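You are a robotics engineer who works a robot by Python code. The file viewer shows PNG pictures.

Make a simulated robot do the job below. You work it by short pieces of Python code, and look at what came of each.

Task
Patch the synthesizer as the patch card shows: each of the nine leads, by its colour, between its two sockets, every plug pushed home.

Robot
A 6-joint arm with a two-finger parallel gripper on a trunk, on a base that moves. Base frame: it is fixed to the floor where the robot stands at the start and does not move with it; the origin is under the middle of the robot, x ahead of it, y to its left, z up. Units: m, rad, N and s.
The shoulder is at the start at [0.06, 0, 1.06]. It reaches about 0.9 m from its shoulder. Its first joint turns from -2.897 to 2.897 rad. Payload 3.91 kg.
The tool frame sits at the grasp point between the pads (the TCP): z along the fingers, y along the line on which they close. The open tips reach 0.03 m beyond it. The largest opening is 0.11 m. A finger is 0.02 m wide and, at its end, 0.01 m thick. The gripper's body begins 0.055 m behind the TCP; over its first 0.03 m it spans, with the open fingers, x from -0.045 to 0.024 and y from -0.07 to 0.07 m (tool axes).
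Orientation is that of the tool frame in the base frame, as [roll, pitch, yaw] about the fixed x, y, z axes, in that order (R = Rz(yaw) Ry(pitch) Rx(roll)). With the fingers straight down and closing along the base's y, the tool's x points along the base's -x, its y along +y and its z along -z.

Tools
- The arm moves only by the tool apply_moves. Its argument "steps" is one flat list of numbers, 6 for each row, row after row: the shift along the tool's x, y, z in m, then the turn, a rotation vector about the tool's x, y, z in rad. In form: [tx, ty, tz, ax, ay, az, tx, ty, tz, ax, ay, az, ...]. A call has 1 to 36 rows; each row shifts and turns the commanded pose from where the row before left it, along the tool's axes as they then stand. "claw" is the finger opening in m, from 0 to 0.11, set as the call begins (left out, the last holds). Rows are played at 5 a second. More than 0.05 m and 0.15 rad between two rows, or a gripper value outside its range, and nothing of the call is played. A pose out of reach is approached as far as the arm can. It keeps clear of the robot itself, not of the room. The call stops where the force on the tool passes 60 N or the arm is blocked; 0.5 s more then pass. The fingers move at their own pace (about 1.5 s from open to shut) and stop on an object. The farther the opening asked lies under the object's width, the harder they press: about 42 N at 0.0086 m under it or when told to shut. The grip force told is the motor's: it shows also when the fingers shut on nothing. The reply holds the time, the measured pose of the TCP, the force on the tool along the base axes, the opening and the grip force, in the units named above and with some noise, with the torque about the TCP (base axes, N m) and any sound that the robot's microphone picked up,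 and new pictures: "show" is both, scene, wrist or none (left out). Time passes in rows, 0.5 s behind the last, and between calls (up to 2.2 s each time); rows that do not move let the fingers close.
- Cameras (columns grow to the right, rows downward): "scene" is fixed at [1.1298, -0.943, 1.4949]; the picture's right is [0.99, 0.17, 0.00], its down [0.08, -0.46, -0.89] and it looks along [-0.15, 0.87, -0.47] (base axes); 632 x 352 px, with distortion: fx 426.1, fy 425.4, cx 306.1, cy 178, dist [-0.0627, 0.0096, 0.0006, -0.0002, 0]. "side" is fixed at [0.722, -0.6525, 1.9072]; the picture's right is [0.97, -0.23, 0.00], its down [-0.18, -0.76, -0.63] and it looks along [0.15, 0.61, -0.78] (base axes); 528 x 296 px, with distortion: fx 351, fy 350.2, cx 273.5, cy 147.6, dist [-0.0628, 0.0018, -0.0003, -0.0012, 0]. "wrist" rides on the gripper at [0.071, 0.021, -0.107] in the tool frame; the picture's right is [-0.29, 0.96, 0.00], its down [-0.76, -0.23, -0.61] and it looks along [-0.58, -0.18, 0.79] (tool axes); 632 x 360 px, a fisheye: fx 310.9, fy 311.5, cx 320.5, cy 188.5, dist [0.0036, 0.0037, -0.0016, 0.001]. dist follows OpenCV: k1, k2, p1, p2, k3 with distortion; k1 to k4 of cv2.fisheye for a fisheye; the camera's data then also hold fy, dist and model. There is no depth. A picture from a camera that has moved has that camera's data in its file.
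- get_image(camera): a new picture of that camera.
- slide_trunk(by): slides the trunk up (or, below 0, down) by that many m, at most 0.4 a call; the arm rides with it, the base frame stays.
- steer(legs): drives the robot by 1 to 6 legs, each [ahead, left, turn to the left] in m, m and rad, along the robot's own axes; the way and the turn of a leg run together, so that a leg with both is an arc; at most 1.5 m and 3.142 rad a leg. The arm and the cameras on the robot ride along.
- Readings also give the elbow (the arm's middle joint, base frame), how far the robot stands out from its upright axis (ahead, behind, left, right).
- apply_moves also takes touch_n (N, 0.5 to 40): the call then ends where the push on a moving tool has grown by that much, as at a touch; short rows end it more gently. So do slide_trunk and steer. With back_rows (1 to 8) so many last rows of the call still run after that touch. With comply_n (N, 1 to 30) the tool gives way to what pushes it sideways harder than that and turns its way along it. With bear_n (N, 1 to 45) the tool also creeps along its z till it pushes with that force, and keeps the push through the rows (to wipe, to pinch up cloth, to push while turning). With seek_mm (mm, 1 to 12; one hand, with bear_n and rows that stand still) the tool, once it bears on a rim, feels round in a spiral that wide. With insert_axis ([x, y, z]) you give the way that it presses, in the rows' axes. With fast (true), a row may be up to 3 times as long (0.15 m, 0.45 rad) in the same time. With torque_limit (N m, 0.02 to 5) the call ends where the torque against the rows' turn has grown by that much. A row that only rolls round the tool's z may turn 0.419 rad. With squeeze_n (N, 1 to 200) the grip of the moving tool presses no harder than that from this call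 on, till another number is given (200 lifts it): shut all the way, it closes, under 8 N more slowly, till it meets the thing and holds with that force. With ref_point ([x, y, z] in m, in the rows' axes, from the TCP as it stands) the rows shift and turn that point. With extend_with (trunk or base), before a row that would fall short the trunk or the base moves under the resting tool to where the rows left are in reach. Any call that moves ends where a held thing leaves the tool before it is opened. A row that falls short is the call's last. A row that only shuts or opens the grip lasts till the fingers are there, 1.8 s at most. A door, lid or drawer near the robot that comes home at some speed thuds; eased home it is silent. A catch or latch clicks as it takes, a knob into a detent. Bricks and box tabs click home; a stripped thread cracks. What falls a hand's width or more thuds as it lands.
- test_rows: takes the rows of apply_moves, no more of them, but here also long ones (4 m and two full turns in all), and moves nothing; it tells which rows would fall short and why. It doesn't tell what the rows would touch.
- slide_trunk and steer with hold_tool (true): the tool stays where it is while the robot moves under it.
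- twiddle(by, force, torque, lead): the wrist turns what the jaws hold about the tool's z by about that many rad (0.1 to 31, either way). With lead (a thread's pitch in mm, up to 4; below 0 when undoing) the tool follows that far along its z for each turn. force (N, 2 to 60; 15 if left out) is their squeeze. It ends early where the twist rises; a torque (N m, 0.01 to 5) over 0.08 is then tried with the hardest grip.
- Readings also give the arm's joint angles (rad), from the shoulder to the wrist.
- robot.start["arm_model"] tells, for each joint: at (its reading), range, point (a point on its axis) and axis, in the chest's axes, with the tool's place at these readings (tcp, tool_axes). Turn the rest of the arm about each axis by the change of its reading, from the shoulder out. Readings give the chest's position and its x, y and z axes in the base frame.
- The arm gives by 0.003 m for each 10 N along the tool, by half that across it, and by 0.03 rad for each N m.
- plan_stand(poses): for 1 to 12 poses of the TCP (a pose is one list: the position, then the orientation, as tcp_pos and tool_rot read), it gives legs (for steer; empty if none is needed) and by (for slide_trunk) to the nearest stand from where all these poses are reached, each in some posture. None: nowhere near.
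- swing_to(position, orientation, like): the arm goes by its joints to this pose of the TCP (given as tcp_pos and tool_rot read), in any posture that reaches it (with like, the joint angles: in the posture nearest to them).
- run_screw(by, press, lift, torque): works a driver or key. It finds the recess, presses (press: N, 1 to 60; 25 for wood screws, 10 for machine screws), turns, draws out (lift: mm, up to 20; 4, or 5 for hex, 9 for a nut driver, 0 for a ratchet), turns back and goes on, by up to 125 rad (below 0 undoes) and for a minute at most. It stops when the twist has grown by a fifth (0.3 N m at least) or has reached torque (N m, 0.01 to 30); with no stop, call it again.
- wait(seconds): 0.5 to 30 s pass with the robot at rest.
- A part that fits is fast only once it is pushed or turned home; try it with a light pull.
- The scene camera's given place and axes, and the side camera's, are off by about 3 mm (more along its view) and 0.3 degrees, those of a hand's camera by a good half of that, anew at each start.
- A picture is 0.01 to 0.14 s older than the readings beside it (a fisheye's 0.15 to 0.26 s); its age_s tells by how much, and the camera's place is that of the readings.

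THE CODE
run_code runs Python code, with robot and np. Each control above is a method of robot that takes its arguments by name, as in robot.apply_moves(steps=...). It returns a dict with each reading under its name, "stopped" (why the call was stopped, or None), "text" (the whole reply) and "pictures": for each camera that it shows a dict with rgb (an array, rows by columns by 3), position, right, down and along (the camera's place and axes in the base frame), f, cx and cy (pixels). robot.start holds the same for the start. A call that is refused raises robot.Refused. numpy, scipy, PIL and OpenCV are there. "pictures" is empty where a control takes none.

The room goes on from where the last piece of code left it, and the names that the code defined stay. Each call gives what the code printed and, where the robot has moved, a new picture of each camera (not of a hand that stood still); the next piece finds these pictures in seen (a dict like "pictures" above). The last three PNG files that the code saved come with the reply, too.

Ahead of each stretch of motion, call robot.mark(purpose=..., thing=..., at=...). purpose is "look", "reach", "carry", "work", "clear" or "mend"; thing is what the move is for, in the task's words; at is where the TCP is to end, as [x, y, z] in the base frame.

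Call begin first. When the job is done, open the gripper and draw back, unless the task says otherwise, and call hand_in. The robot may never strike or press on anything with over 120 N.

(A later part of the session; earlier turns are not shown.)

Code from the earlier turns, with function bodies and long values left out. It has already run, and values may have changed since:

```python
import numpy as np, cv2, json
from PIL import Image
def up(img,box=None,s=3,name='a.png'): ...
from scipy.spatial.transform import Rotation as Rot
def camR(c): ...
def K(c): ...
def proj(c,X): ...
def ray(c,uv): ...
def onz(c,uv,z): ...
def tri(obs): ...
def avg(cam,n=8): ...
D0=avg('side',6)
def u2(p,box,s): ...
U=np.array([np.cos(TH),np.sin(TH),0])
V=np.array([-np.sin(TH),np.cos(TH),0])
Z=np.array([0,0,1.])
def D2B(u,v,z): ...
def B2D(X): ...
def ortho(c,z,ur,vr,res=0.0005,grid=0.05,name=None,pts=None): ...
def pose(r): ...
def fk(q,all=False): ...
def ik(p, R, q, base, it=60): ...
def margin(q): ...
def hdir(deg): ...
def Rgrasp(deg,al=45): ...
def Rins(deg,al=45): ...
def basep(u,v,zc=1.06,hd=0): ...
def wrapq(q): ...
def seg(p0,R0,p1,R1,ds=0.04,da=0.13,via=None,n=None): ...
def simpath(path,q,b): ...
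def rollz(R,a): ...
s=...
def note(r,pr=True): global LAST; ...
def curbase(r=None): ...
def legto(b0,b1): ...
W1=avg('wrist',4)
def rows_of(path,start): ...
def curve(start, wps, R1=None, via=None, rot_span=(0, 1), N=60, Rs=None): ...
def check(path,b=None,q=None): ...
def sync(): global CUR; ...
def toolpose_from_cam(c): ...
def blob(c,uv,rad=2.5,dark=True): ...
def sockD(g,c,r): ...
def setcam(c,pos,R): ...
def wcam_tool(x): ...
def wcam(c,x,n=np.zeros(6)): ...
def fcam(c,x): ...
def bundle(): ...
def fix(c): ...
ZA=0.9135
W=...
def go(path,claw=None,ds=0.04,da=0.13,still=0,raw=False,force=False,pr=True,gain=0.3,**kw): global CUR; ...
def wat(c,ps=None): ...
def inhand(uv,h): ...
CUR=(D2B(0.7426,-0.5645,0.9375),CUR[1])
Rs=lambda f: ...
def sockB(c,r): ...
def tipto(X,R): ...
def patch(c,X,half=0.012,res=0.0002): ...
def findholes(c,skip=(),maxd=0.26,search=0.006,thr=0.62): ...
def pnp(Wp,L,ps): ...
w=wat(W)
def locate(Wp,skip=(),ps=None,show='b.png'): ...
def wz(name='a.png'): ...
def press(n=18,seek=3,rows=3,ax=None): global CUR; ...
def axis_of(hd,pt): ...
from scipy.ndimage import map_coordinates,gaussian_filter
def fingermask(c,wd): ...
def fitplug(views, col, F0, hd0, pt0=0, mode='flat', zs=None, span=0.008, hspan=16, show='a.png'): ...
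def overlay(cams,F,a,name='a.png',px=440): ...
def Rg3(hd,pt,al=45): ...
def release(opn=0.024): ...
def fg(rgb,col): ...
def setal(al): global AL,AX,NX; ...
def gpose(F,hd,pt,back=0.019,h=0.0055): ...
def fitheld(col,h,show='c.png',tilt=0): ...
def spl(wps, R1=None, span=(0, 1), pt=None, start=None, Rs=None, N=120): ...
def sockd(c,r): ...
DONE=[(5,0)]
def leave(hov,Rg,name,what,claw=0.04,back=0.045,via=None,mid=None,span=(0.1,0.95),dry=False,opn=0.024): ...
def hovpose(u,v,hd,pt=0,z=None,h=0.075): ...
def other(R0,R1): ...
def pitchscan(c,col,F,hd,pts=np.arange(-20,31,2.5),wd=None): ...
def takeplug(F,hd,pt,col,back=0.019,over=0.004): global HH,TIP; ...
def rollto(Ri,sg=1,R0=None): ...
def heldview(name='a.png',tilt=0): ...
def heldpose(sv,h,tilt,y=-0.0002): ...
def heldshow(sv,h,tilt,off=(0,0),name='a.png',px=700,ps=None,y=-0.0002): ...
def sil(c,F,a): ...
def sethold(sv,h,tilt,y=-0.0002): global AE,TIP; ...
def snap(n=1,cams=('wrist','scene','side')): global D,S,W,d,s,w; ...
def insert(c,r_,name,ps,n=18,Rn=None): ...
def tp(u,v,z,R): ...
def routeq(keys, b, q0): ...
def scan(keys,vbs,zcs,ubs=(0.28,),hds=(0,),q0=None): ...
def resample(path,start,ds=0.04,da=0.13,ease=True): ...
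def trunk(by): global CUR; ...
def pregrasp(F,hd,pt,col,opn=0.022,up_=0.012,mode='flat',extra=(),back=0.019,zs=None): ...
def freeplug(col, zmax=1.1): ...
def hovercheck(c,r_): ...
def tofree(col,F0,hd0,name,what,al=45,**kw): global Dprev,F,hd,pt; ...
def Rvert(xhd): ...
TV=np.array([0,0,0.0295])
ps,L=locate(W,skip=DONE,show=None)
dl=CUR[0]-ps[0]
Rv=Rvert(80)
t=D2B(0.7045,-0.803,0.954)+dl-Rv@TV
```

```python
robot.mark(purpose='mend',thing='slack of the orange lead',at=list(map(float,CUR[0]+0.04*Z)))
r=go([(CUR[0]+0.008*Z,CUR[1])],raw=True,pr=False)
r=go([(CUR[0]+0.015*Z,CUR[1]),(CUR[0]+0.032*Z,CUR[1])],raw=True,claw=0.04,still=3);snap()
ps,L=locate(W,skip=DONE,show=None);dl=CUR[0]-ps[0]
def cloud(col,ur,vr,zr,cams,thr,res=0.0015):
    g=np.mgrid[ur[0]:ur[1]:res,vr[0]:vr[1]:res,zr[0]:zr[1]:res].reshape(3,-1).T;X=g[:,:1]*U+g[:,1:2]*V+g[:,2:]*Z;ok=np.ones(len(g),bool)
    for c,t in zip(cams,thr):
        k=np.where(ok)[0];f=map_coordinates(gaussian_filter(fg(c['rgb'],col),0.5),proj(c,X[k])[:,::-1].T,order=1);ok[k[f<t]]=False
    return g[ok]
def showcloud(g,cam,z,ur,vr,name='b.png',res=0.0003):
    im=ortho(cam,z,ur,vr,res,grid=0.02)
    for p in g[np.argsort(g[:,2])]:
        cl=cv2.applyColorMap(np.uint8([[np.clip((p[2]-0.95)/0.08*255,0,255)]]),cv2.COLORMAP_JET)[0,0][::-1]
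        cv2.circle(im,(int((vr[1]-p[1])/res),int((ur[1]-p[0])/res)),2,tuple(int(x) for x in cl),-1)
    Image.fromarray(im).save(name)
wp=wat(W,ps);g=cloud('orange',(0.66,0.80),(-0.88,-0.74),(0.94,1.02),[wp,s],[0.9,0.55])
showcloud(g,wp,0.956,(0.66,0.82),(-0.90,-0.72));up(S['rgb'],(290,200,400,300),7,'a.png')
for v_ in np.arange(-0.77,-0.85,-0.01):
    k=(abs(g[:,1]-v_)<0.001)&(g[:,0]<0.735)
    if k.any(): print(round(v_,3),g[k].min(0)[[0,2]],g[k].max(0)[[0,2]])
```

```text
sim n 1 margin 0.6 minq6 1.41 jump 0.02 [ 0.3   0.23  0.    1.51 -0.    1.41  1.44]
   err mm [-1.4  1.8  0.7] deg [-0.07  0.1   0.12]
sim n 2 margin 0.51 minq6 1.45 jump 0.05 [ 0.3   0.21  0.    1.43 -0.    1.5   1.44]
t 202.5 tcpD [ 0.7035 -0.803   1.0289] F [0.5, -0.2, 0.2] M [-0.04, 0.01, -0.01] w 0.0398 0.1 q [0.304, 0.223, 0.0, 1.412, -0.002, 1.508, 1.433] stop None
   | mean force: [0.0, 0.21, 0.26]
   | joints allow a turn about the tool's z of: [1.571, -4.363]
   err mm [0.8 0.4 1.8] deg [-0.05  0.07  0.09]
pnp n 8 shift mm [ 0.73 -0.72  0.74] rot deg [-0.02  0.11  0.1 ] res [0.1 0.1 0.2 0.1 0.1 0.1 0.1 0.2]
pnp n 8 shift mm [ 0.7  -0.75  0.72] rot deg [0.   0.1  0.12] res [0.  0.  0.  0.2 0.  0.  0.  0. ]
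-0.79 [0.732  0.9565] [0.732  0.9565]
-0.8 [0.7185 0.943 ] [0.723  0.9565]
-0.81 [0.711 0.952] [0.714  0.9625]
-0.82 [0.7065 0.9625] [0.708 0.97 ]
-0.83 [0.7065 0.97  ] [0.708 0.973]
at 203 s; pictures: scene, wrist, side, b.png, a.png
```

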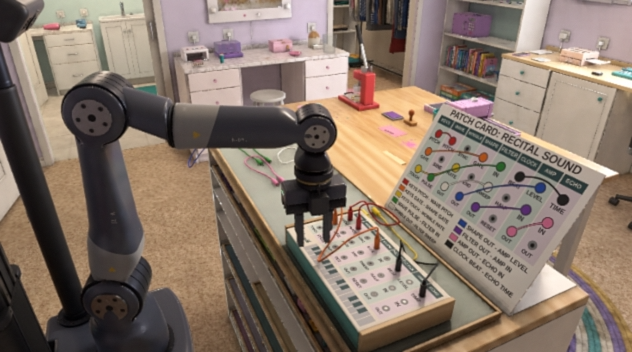

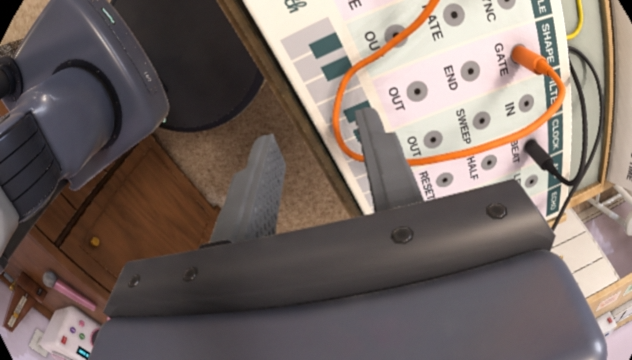

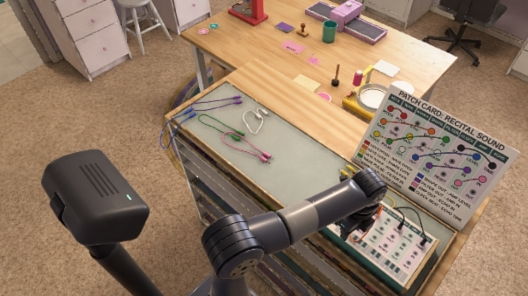

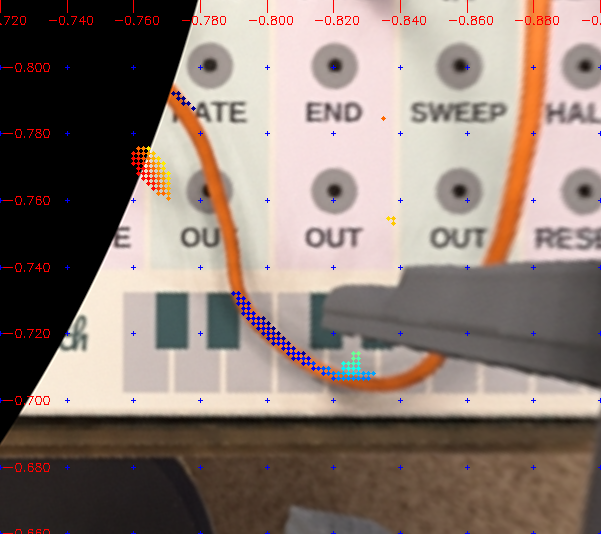

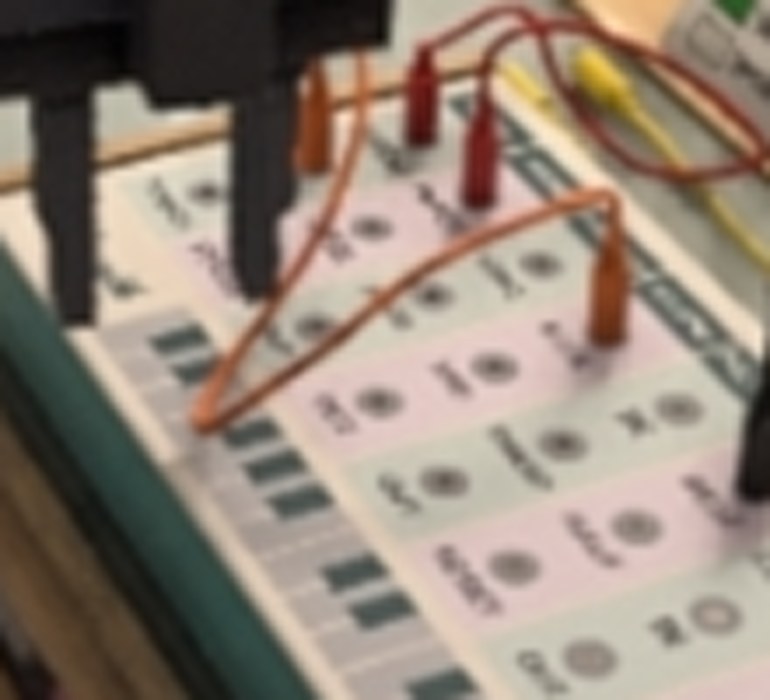

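```python
Rv=Rvert(52);t=D2B(0.7205,-0.8015,0.954)+dl-Rv@TV
robot.mark(purpose='reach',thing='slack of the orange lead',at=list(map(float,t)))
r=go(curve(CUR,[t+0.045*Z,t+0.035*Z,t+0.012*Z],Rv,rot_span=(0,0.5)),claw=0.022,pr=False,still=1);snap(cams=('wrist',));up(W['rgb'],(220,40,420,200),3,'b.png')
r=go([(t+z*Z,Rv) for z in(0.007,0.003,0.0015,0.0)],raw=True,touch_n=3);snap(cams=('wrist',));up(W['rgb'],(220,40,420,200),3,'a.png')
```

```text
sim n 7 margin 0.5 minq6 1.41 jump 0.11 [ 0.28  0.27  0.    1.46 -0.    1.41  1.95]
   err mm [ 1.  -0.8 -0.4] deg [ 0.24  0.13 -0.07]
sim n 4 margin 0.61 minq6 1.38 jump 0.03 [ 0.28  0.28  0.    1.48 -0.    1.38  1.95]
t 205.3 tcpD [ 0.7194 -0.801   0.9842] F [0.3, 0.3, 1.9] M [0.01, -0.04, 0.05] w 0.0219 0.5 q [0.284, 0.288, 0.0, 1.468, 0.003, 1.384, 1.943] stop None
   | joints allow a turn about the tool's z of: [1.047, -4.887]
   err mm [-0.4 -0.3  1.4] deg [0.24 0.07 0.04]
at 205 s; pictures: scene, wrist, side, b.png, a.png
```

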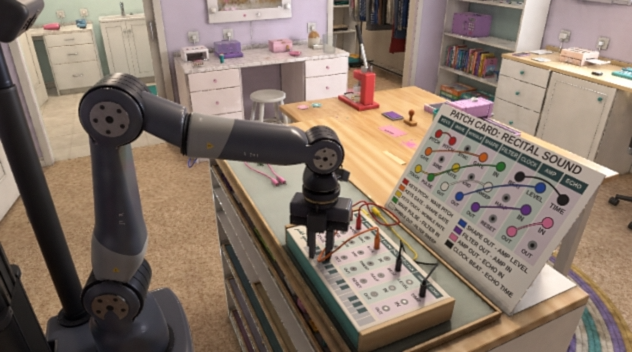

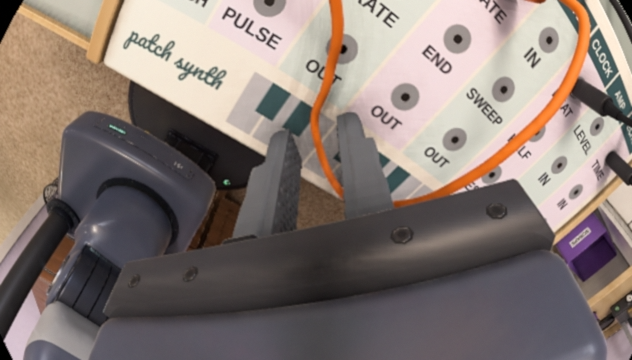

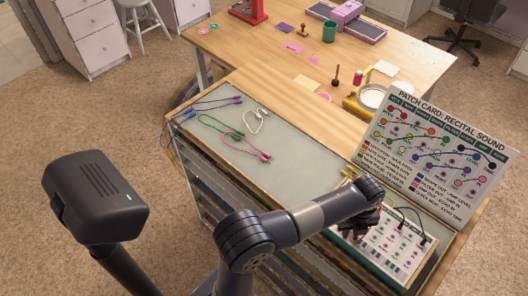

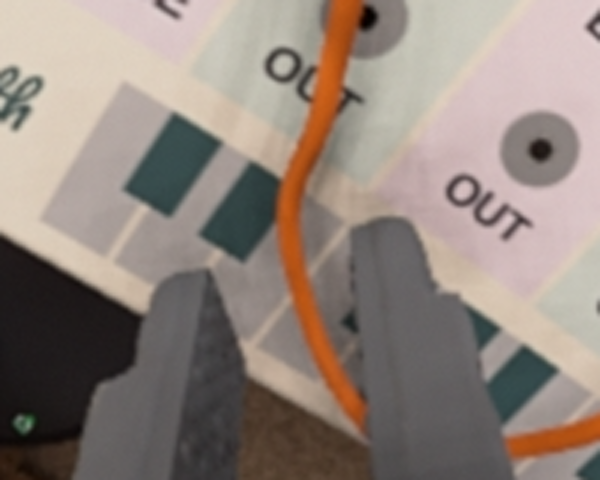

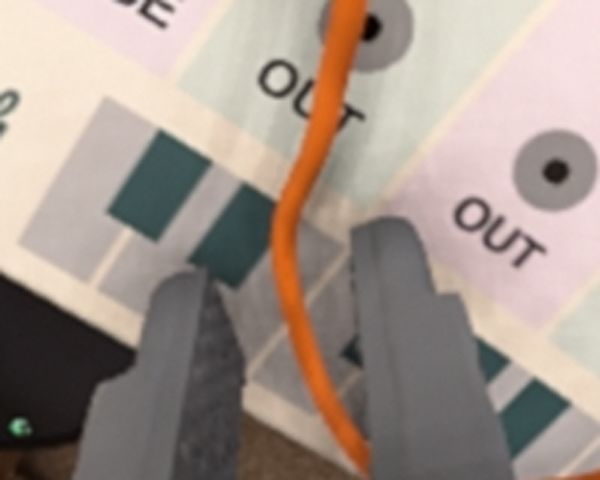

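```python
r=go([(CUR[0]+0.0006*Z,CUR[1])],raw=True,claw=0.0,squeeze_n=15,still=2,gain=0)
assert r['width']>0.001
path=spl([(0.725,-0.797,1.0),(0.75,-0.78,1.07),(0.815,-0.758,1.118),(0.89,-0.75,1.085),(0.925,-0.752,1.04)],Rvert(95),(0.1,0.8),pt=TV)
robot.mark(purpose='carry',thing='slack of the orange lead, to the back',at=list(map(float,path[-1][0])))
r=go(path,ds=0.025,still=1);snap();up(S['rgb'],(300,160,450,290),6,'a.png')
```

```text
sim n 1 margin 0.63 minq6 1.38 jump 0.01 [0.28 0.28 0.   1.48 0.   1.38 1.95]
t 207.3 tcpD [ 0.7196 -0.8008  0.9842] F [0.2, 0.7, 1.4] M [-0.02, 0.0, 0.01] w 0.0032 17.4 q [0.281, 0.29, 0.0, 1.466, 0.0, 1.386, 1.946] stop None
   | mean force: [-0.43, -0.55, 1.21]
   | joints allow a turn about the tool's z of: [1.047, -4.887]
   err mm [-0.   0.   0.4] deg [-0.18  0.08  0.14]
sim n 16 margin -0.01 minq6 1.41 jump 0.14 [ 0.1   0.9   0.    0.28 -0.    1.97  1.38]
Traceback (most recent call last):
  File "code63", line 6, in <module>
    r=go(path,ds=0.025,still=1);snap();up(S['rgb'],(300,160,450,290),6,'a.png')
  File "code18", line 6, in go
    if not force: assert qq is not None and w>0.02 and j<0.8,'path not good'
                         ^^^^^^^^^^^^^^^^^^^^^^^^^^^^^^^^^^^
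AssertionError: path not good
at 207 s; pictures: scene, wrist, side
```

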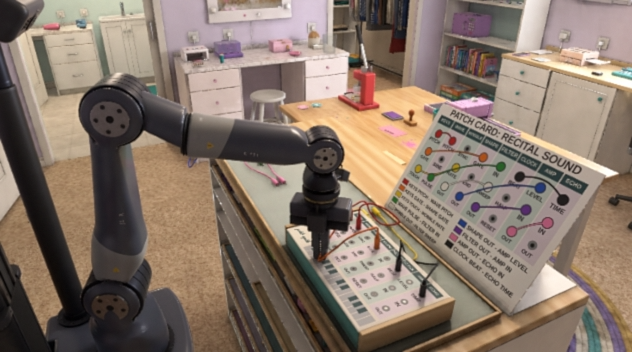

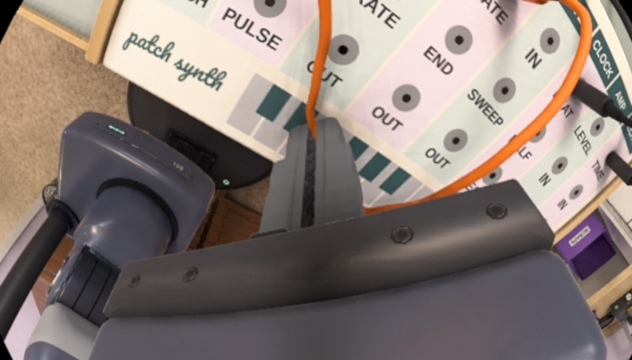

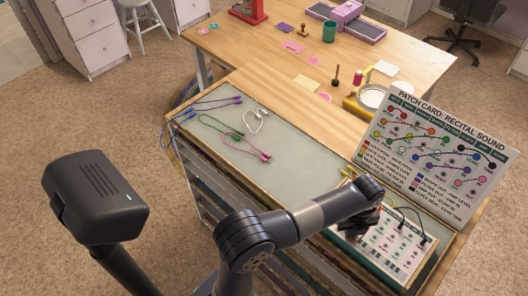

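```python
Re=Rot.from_rotvec(-V*np.radians(22)).as_matrix()@Rvert(95);print(B2D(Re[:,2]))
path=spl([(0.725,-0.797,1.0),(0.75,-0.78,1.07),(0.815,-0.758,1.118),(0.89,-0.75,1.085),(0.93,-0.752,1.04)],Re,(0.1,0.8),pt=TV)
r=go(path,ds=0.025,still=1);snap();up(S['rgb'],(300,160,450,290),6,'a.png')
```

```text
[ 0.3746  0.     -0.9272]
sim n 16 margin 0.41 minq6 1.31 jump 0.08 [0.12 0.56 0.   0.89 0.05 1.31 1.36]
t 211.6 tcpD [ 0.9179 -0.7497  1.0673] F [0.3, 0.0, -0.1] M [0.0, 0.01, 0.05] w 0.0032 16.5 q [0.12, 0.571, 0.0, 0.876, 0.051, 1.316, 1.354] stop None
   | joints allow a turn about the tool's z of: [1.571, -4.363]
   err mm [-1.   2.3 -0.1] deg [-0.04  0.12  0.09]
at 212 s; pictures: scene, wrist, side, a.png
```

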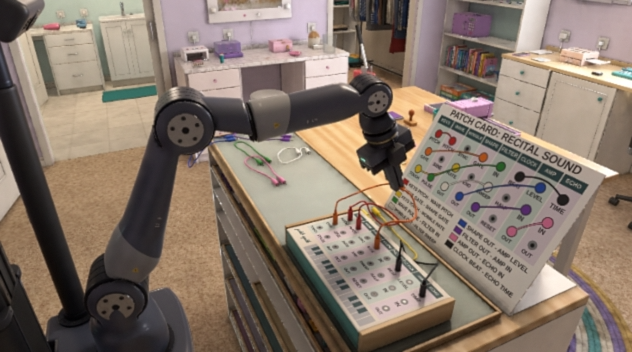

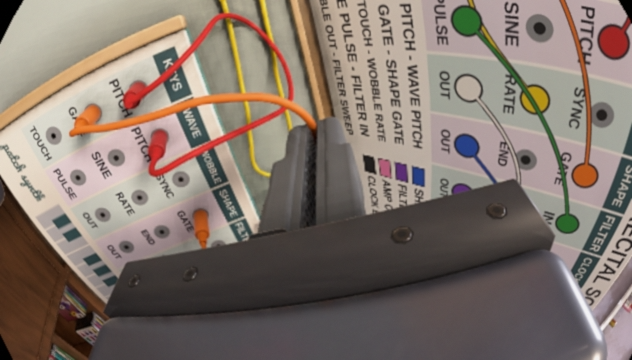

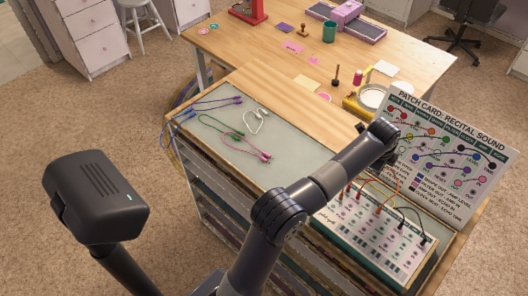

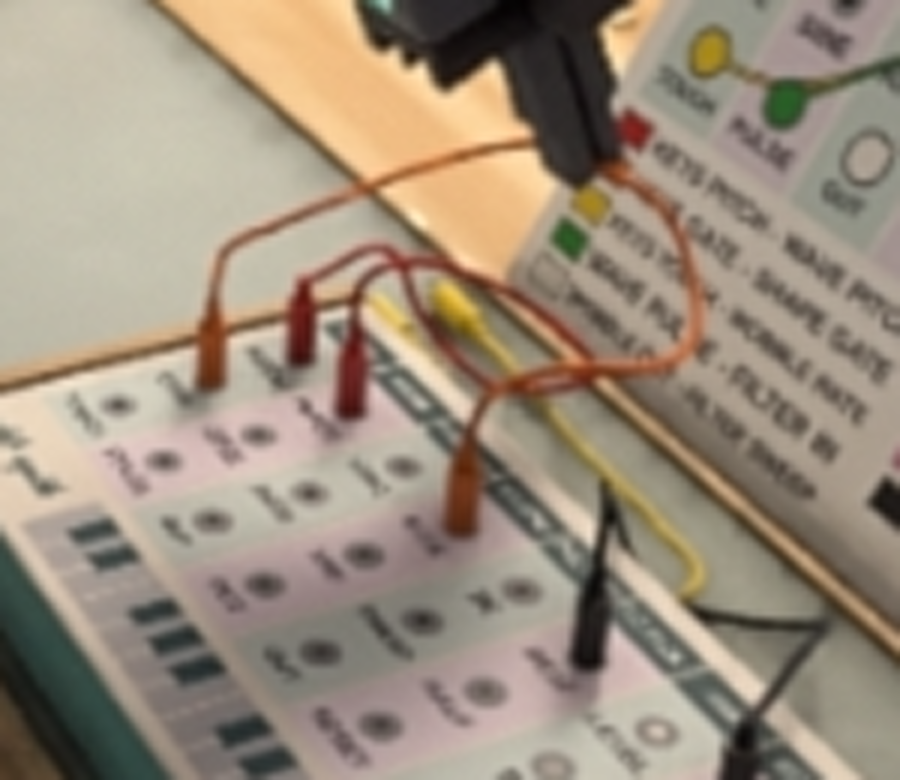

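```python
F,hd,pt=fitplug([(fix(W1),None),(fix(D0),None)],'yellow',(0.916,-0.633,ZA),85,0,'flat',span=0.006,hspan=8,show=None)
Rv=Rot.from_rotvec(U*np.radians(-8)).as_matrix()@Rvert(hd);print(B2D(Rv[:,2]))
gp=F-0.012*hdir(hd);hov=gp+0.06*Z-Rv@TV
full=curve(CUR,[CUR[0]+0.04*Z,hov+0.12*Z+0.02*V,hov+0.08*Z+0.02*V,hov],Rv,rot_span=(0.15,0.85));check(resample(full,CUR))
robot.mark(purpose='clear',thing='slack of the orange lead',at=list(map(float,CUR[0]+0.03*Z)))
go([CUR],raw=True,claw=0.024,squeeze_n=200,still=1,pr=False)
robot.mark(purpose='reach',thing='yellow lead, to draw it out from behind the synthesizer',at=list(map(float,hov-0.06*Z)))
r=go(full,claw=0.036,ds=0.03,still=2);snap()
F,hd,pt=fitplug([(w,0.036)],'yellow',B2D(F),hd,0,'flat',span=0.004,hspan=8)
up(S['rgb'],(300,150,450,290),5,'b.png')
```

```text
plug front [ 0.9158 -0.6356  0.9135] heading 85.0 pitch 0.0 score 30.5
[-0.     -0.1392 -0.9903]
sim n 8 margin 0.22 minq6 1.35 jump 0.15 [-0.13  0.81  0.    0.65 -0.14  1.7   1.77]
sim n 1 margin 0.7 minq6 1.31 jump 0.01 [0.12 0.56 0.   0.89 0.05 1.31 1.36]
   err mm [-1.2  1.5  0.4] deg [-0.09  0.25  0.06]
sim n 9 margin 0.22 minq6 1.34 jump 0.13 [-0.13  0.81  0.    0.65 -0.14  1.7   1.77]
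t 214.9 tcpD [ 0.9166 -0.6457  0.9999] F [0.3, -0.7, -0.3] M [-0.02, 0.01, 0.0] w 0.036 0.1 q [-0.127, 0.819, 0.0, 0.635, -0.141, 1.7, 1.761] stop None
   | mean force: [0.37, -0.6, -0.14]
   | joints allow a turn about the tool's z of: [1.222, -4.712]
   err mm [ 1.9 -2.2 -2.8] deg [ 0.02 -0.14  0.  ]
plug front [ 0.9151 -0.6354  0.9135] heading 89.8 pitch 0.0 score 19.4
at 215 s; pictures: scene, wrist, side, a.png, b.png
```

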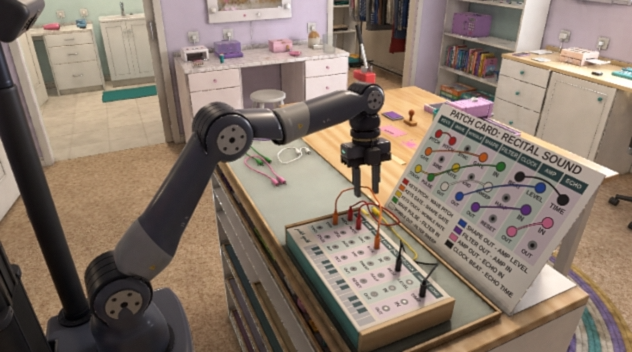

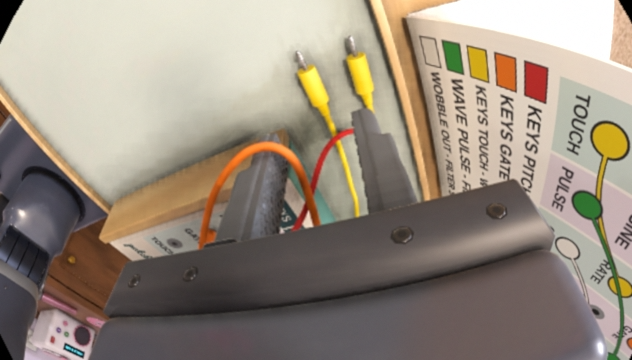

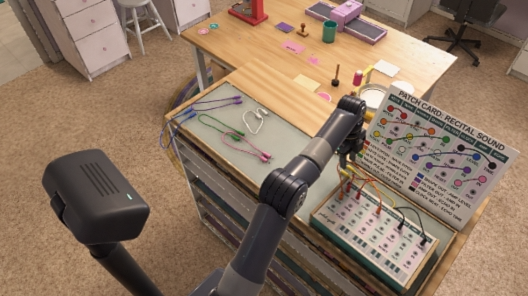

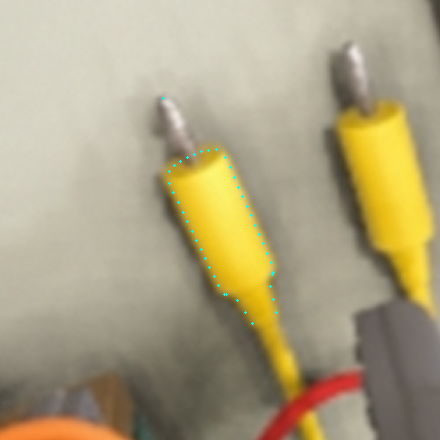

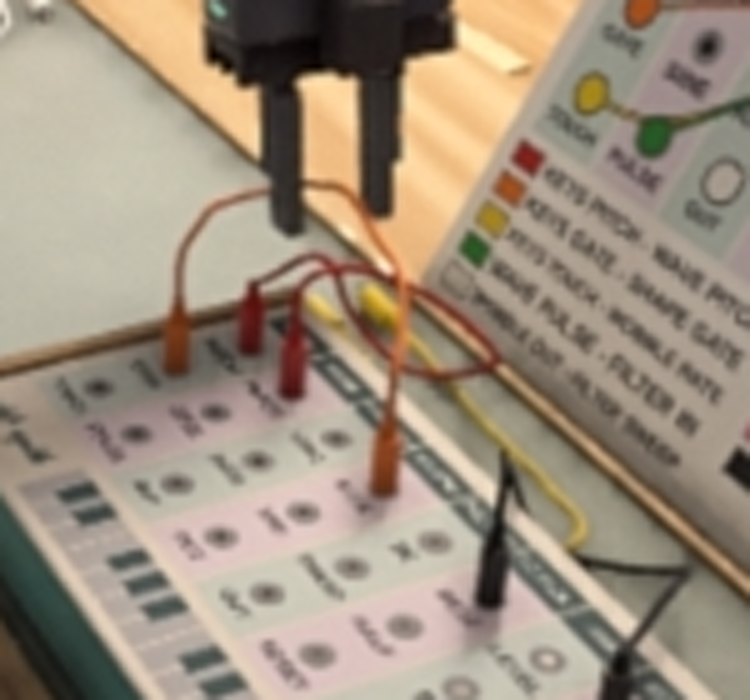

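```python
Rl=Rot.from_rotvec(-V*np.radians(20)).as_matrix()@CUR[1]
path=spl([(0.91,-0.662,1.02),(0.905,-0.665,1.09)],Rl,(0.0,1),pt=TV)
robot.mark(purpose='mend',thing='slack of the orange lead, off the finger',at=list(map(float,path[-1][0])))
r=go(path,ds=0.025,still=3);snap();up(S['rgb'],(300,150,450,290),5,'b.png')
```

```text
sim n 7 margin 0.33 minq6 1.49 jump 0.06 [-0.12  0.52  0.    0.8  -0.18  1.49  1.79]
t 217.0 tcpD [ 0.8943 -0.6636  1.1168] F [-0.4, -3.9, -3.1] M [-0.09, -0.01, 0.04] w 0.0369 1.4 q [-0.112, 0.527, 0.0, 0.791, -0.178, 1.491, 1.77] stop None
   | mean force: [-1.15, -3.14, -3.52]
   | joints allow a turn about the tool's z of: [1.222, -4.712]
   err mm [-0.7 -2.7 -0.6] deg [-0.24 -0.06  0.23]
at 217 s; pictures: scene, wrist, side, b.png
```

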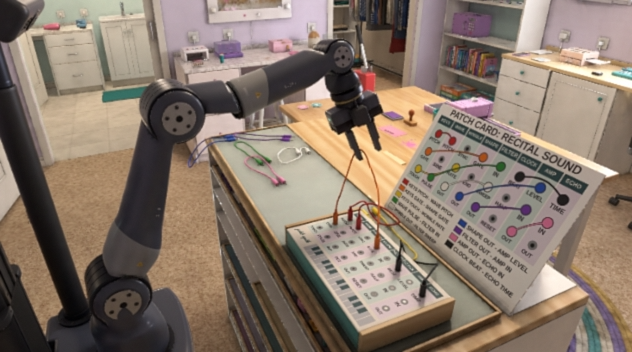

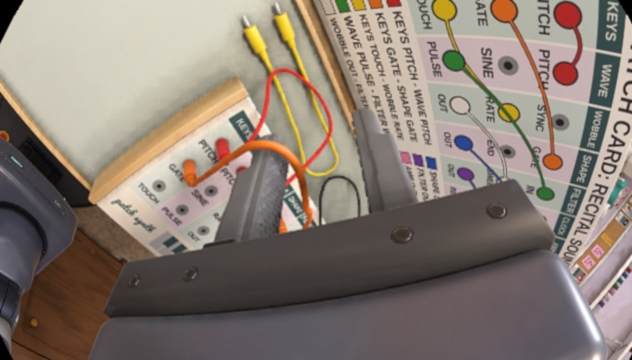

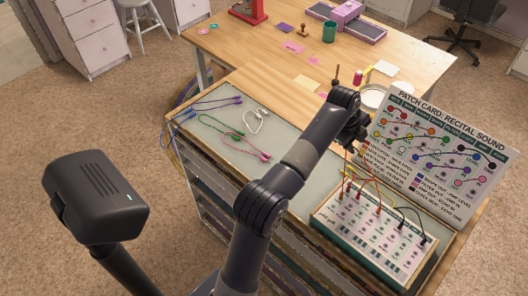

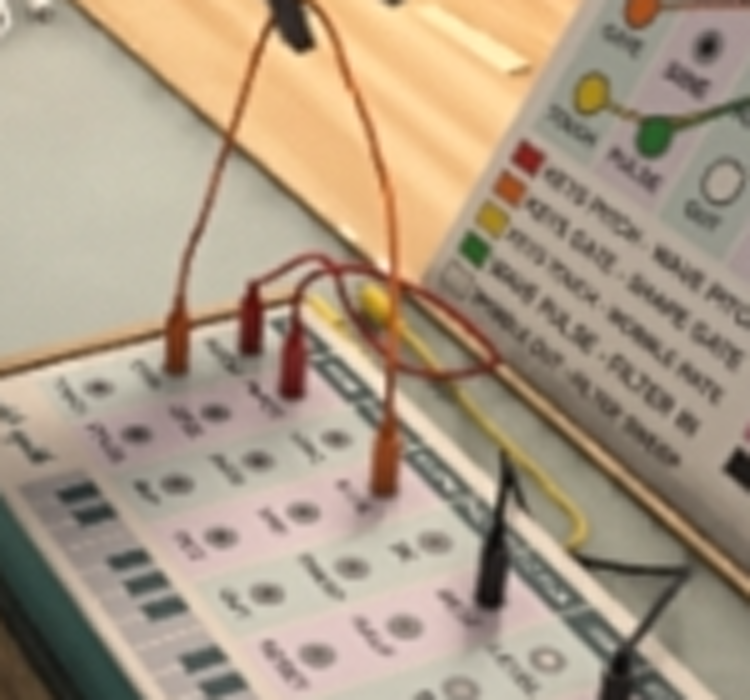

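```python
Rl=Rot.from_rotvec(-V*np.radians(15)).as_matrix()@Rvert(100)
path=spl([(0.905,-0.70,1.07),(0.925,-0.76,1.055)],Rl,(0.0,1),pt=TV)
robot.mark(purpose='mend',thing='slack of the orange lead, off the finger',at=list(map(float,path[-1][0])))
r=go(path,ds=0.02,still=3,claw=0.09);snap();up(S['rgb'],(300,130,450,290),5,'b.png')
```

```text
sim n 8 margin 0.46 minq6 1.45 jump 0.09 [0.13 0.65 0.   0.69 0.03 1.54 1.27]
t 219.4 tcpD [ 0.9177 -0.759   1.0833] F [-0.2, 1.3, 0.3] M [-0.03, -0.01, 0.01] w 0.0899 0.1 q [0.131, 0.658, 0.0, 0.668, 0.037, 1.553, 1.265] stop None
   | mean force: [-0.16, 0.32, -0.06]
   | joints allow a turn about the tool's z of: [1.745, -4.189]
   err mm [ 0.4  1.  -0.2] deg [-0.06 -0.02 -0.07]
at 219 s; pictures: scene, wrist, side, b.png
```

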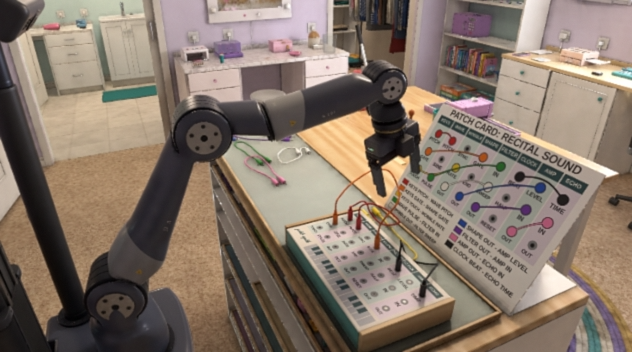

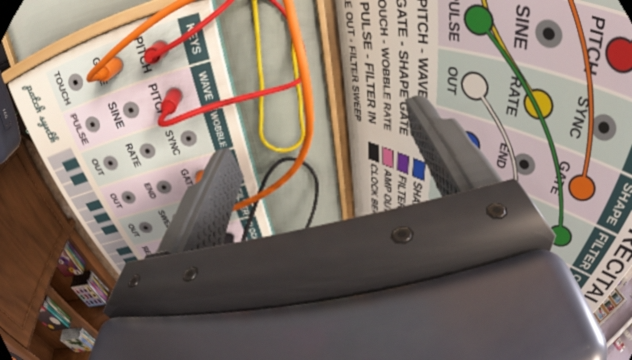

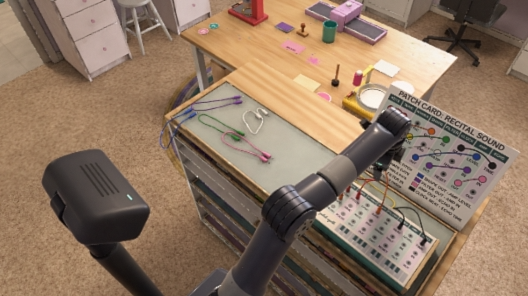

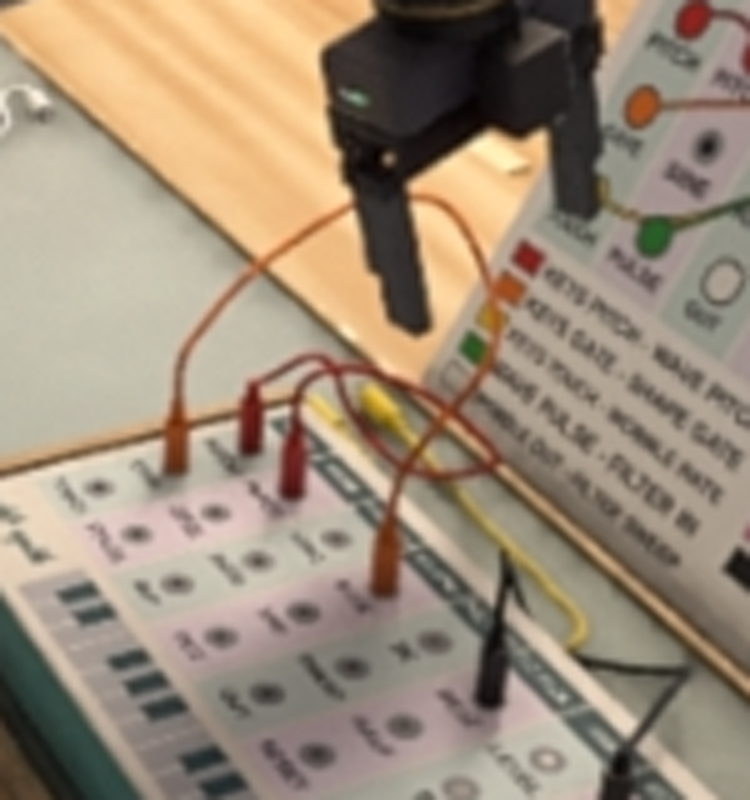

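```python
g=cloud('orange',(0.78,0.99),(-0.86,-0.62),(0.99,1.16),[w,s],[0.95,0.55],res=0.002)
from scipy.cluster.hierarchy import fcluster,linkage
print(len(g))
up(D['rgb'],(330,130,430,220),8,'a.png')
for pw,ps_ in [((292,3),(440,203)),((310,140),(497,330)),((283,178),(455,410))]:
    # nearest point of the wrist ray to the scene ray
    X,e=tri([(w,pw),(s,u2(ps_,(300,130),5))]);print(B2D(X),e)
for z in np.arange(1.0,1.14,0.02):
    k=abs(g[:,2]-z)<0.0011
    if k.any(): print(round(z,2),np.unique((g[k][:,:2]/0.02).round()*0.02,axis=0).tolist())
```

```text
1586
[ 0.9291 -0.6974  1.0552] [array([17.83,  6.94]), array([-3.58,  0.35])]
[ 0.9234 -0.7711  1.0308] [array([-2.69, -0.89]), array([ 0.74, -0.23])]
[ 0.8962 -0.7975  1.0152] [array([-15.14,  -4.51]), array([ 4.89, -1.25])]
1.0 [[0.84, -0.74], [0.88, -0.8200000000000001], [0.88, -0.74], [0.9, -0.74], [0.92, -0.76], [0.9400000000000001, -0.76], [0.9400000000000001, -0.74]]
1.02 [[0.86, -0.78], [0.88, -0.8200000000000001], [0.92, -0.76]]
1.04 [[0.84, -0.7000000000000001], [0.84, -0.68], [0.86, -0.68], [0.88, -0.68], [0.9, -0.78], [0.92, -0.78], [0.92, -0.76]]
1.06 [[0.86, -0.7000000000000001], [0.88, -0.7000000000000001], [0.92, -0.76], [0.92, -0.74]]
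1.08 [[0.86, -0.72], [0.9, -0.76], [0.92, -0.76], [0.92, -0.74]]
at 219 s; pictures: a.png
```

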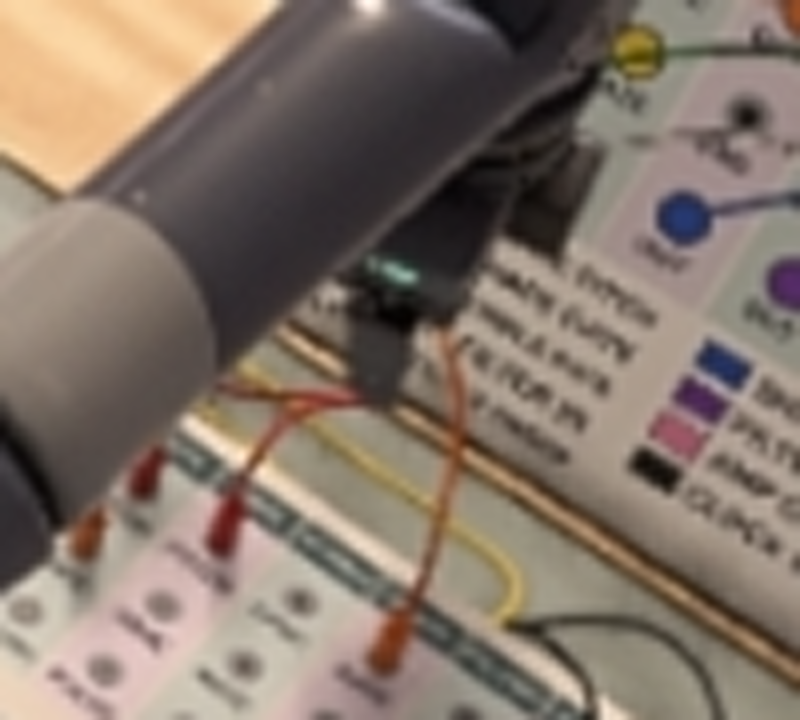

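```python
F=D2B(0.9151,-0.6354,ZA);hd=88
Rv=Rot.from_rotvec(U*np.radians(-25)).as_matrix()@Rvert(hd)
Rl=Rot.from_rotvec(-V*np.radians(28)).as_matrix()@Rvert(95)
p1=spl([(0.925,-0.76,1.10),(0.92,-0.745,1.135),(0.91,-0.68,1.135)],Rl,(0,0.6),pt=TV)
CV=np.array([0.01,0,0.0295]);gp=B2D(F-0.010*hdir(hd))
p2=spl([(0.905,-0.61,1.10),(0.912,-0.60,1.0),(gp[0],gp[1]+0.008,0.945)],Rv,(0,0.85),pt=TV,start=p1[-1])
robot.mark(purpose='reach',thing='yellow lead, to draw it out from behind the synthesizer',at=list(map(float,p2[-1][0]-0.035*Z)))
qq=check(resample(p1+p2,CUR))
r=go(p1,ds=0.03,pr=False);snap(cams=('scene',));up(S['rgb'],(300,100,450,290),4,'b.png');print(r['contact_force'])
```

```text
sim n 13 margin 0.23 minq6 1.41 jump 0.1 [-0.26  0.87  0.    0.69 -0.42  1.69  1.83]
sim n 7 margin 0.47 minq6 1.4 jump 0.08 [-0.03  0.45  0.    0.8  -0.01  1.4   1.5 ]
   err mm [-0.2  1.   1.2] deg [ 0.03  0.14 -0.09]
[0.1, -0.1, 0.7]
at 221 s; pictures: scene, wrist, side, b.png
```

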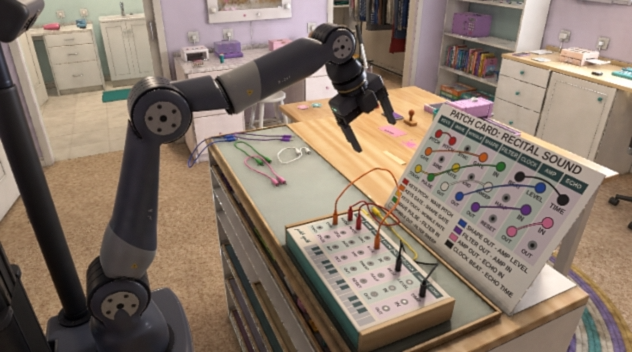

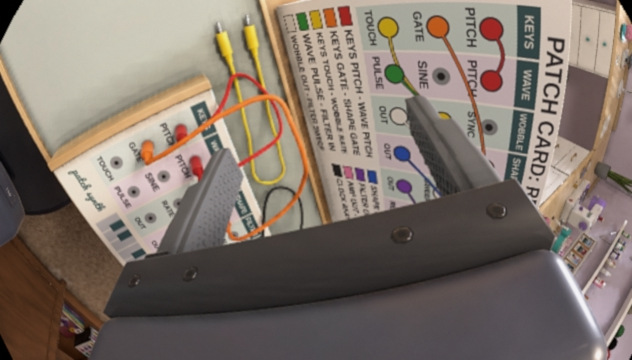

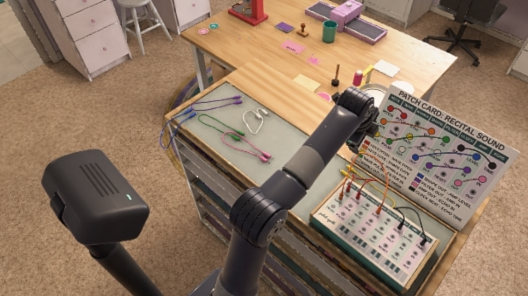

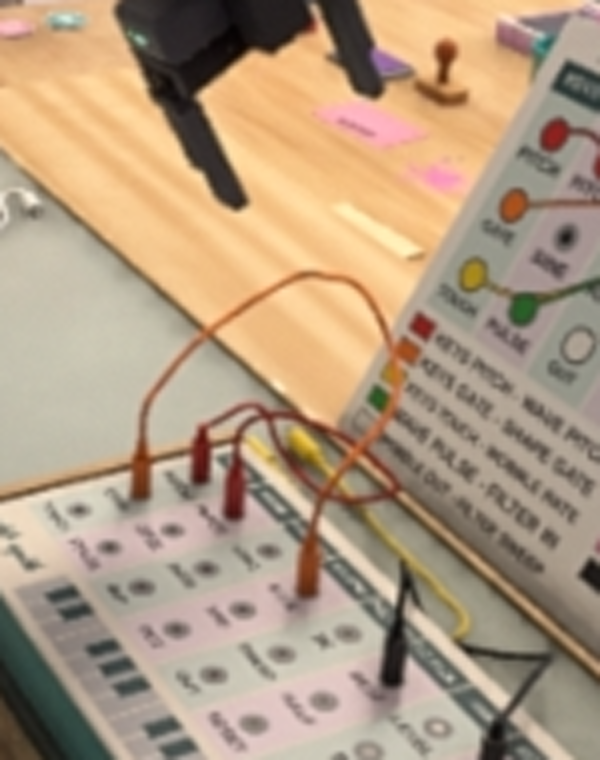

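```python
p2=spl([(0.905,-0.61,1.10),(0.912,-0.60,1.0),(gp[0],gp[1]+0.008,0.94)],Rv,(0,0.85),pt=TV)
r=go(p2,ds=0.03,claw=0.022,still=2);snap()
F,hd,pt=fitplug([(w,0.022)],'yellow',B2D(F),hd,0,'flat',span=0.004,hspan=8)
```

```text
sim n 11 margin 0.23 minq6 1.43 jump 0.08 [-0.26  0.87  0.    0.7  -0.42  1.68  1.84]
t 223.8 tcpD [ 0.9156 -0.6234  0.966 ] F [0.3, 0.6, 1.4] M [0.01, 0.02, 0.0] w 0.0225 0.1 q [-0.258, 0.881, 0.0, 0.675, -0.424, 1.689, 1.834] stop None
   | mean force: [0.54, -0.22, 0.06]
   | joints allow a turn about the tool's z of: [1.047, -4.712]
   err mm [ 0.9  1.5 -0.7] deg [-0.06 -0.12 -0.25]
plug front [ 0.9146 -0.6365  0.9135] heading 89.9 pitch 0.0 score 19.8
at 224 s; pictures: scene, wrist, side, a.png
```

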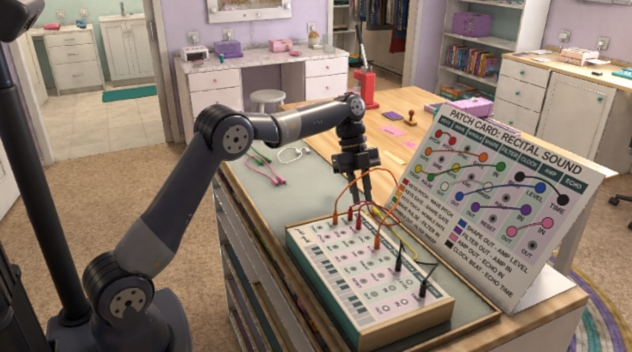

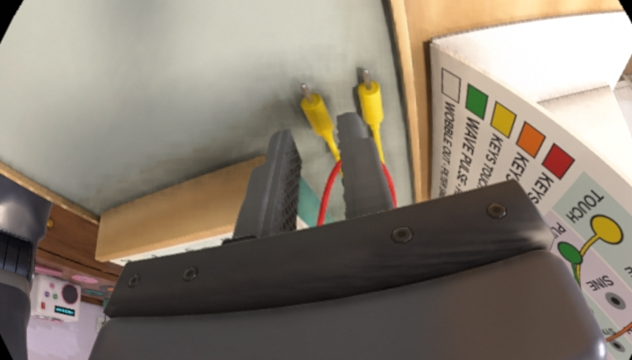

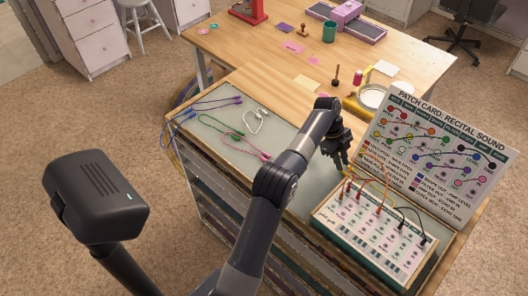

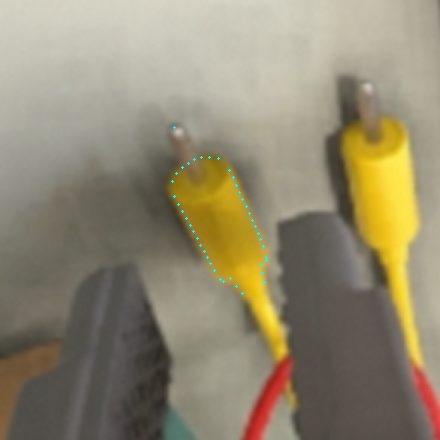

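```python
Rv=Rot.from_rotvec(U*np.radians(-25)).as_matrix()@Rvert(hd);t=F-0.007*hdir(hd)-0.0055*Z-Rv@CV
r=go([(t+0.018*Z+0.002*V,Rv),(t+0.009*Z,Rv)],raw=True,pr=False)
r=go([(t+z*Z,Rv) for z in(0.005,0.0025,0.001)],raw=True,touch_n=3)
r=go([CUR],raw=True,claw=0.0,still=1,gain=0);assert 0.008<r['width']<0.012
dv=D2B(-0.012,0.165,0);end=CUR[0]+dv
robot.mark(purpose='carry',thing='yellow lead, out onto the open mat',at=list(map(float,end)))
r=go(curve(CUR,[CUR[0]+0.006*Z+0.01*V,end+0.006*Z-0.01*V,end+0.0005*Z]),ds=0.025)
F=F+dv;setal(45);p,R=gpose(F,hd,0)
r=go([CUR],raw=True,claw=0.024,still=1,pr=False)
robot.mark(purpose='reach',thing='yellow lead, first plug',at=list(map(float,p)))
e_=B2D(p+R@TV);s_=B2D(CUR[0]+CUR[1]@TV)
r=go(spl([s_+[0,0,0.012],e_+[0,0,0.016]],R,(0.1,1),pt=TV),still=2);snap()
F,hd,pt=fitplug([(w,0.024)],'yellow',B2D(F),hd,0,'flat',span=0.006,hspan=8)
```

```text
sim n 2 margin 0.37 minq6 1.61 jump 0.07 [-0.24  0.86  0.    0.77 -0.42  1.61  1.81]
   err mm [-0.2  0.9  0.2] deg [ 0.33 -0.15  0.03]
sim n 3 margin 0.4 minq6 1.6 jump 0.02 [-0.24  0.87  0.    0.79 -0.42  1.6   1.82]
t 225.7 tcpD [ 0.9146 -0.6396  0.9418] F [-0.1, 1.4, -0.4] M [-0.03, 0.03, 0.0] w 0.0225 0.0 q [-0.232, 0.874, 0.0, 0.766, -0.424, 1.604, 1.806] stop None
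   | joints allow a turn about the tool's z of: [1.047, -4.712]
   err mm [0.1 0.5 1.8] deg [-0.05  0.11  0.07]
sim n 1 margin 0.41 minq6 1.6 jump 0.02 [-0.24  0.87  0.    0.78 -0.42  1.6   1.82]
t 226.7 tcpD [ 0.915  -0.6396  0.942 ] F [0.6, 0.5, 0.4] M [0.02, 0.01, 0.03] w 0.01 42.1 q [-0.232, 0.876, 0.0, 0.763, -0.424, 1.606, 1.805] stop None
   | mean force: [-0.22, 0.12, 0.13]
   | joints allow a turn about the tool's z of: [1.047, -4.712]
   err mm [0.4 0.4 1.5] deg [-0.18 -0.02  0.05]
sim n 9 margin 0.16 minq6 1.61 jump 0.06 [-0.5   1.05  0.    0.44 -0.4   1.84  1.99]
t 229.0 tcpD [ 0.9024 -0.475   0.9413] F [-0.4, -0.3, 0.6] M [0.0, 0.01, 0.01] w 0.01 41.9 q [-0.49, 1.058, 0.0, 0.424, -0.4, 1.854, 1.981] stop None
   | joints allow a turn about the tool's z of: [0.873, -4.887]
   err mm [-0.1 -0.1  0.3] deg [-0.18 -0.02  0.05]
sim n 1 margin 0.16 minq6 1.84 jump 0.02 [-0.5   1.05  0.    0.44 -0.4   1.84  1.99]
   err mm [-0.7 -0.8  1.2] deg [-0.29  0.13 -0.06]
sim n 12 margin 0.18 minq6 1.37 jump 0.13 [-0.08  0.81  0.    0.98  0.8   1.37  1.47]
t 233.7 tcpD [ 0.9029 -0.5056  0.951 ] F [0.1, 0.1, 0.2] M [0.01, 0.0, 0.02] w 0.024 0.0 q [-0.07, 0.812, 0.0, 0.967, 0.806, 1.375, 1.466] stop None
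   | mean force: [-0.09, 0.32, -0.22]
   | joints allow a turn about the tool's z of: [1.396, -4.363]
   err mm [ 0.4 -1.4 -0.9] deg [ 0.28  0.06 -0.05]
plug front [ 0.9029 -0.4693  0.9135] heading 89.7 pitch 0.0 score 15.0
at 234 s; pictures: scene, wrist, side, a.png
```

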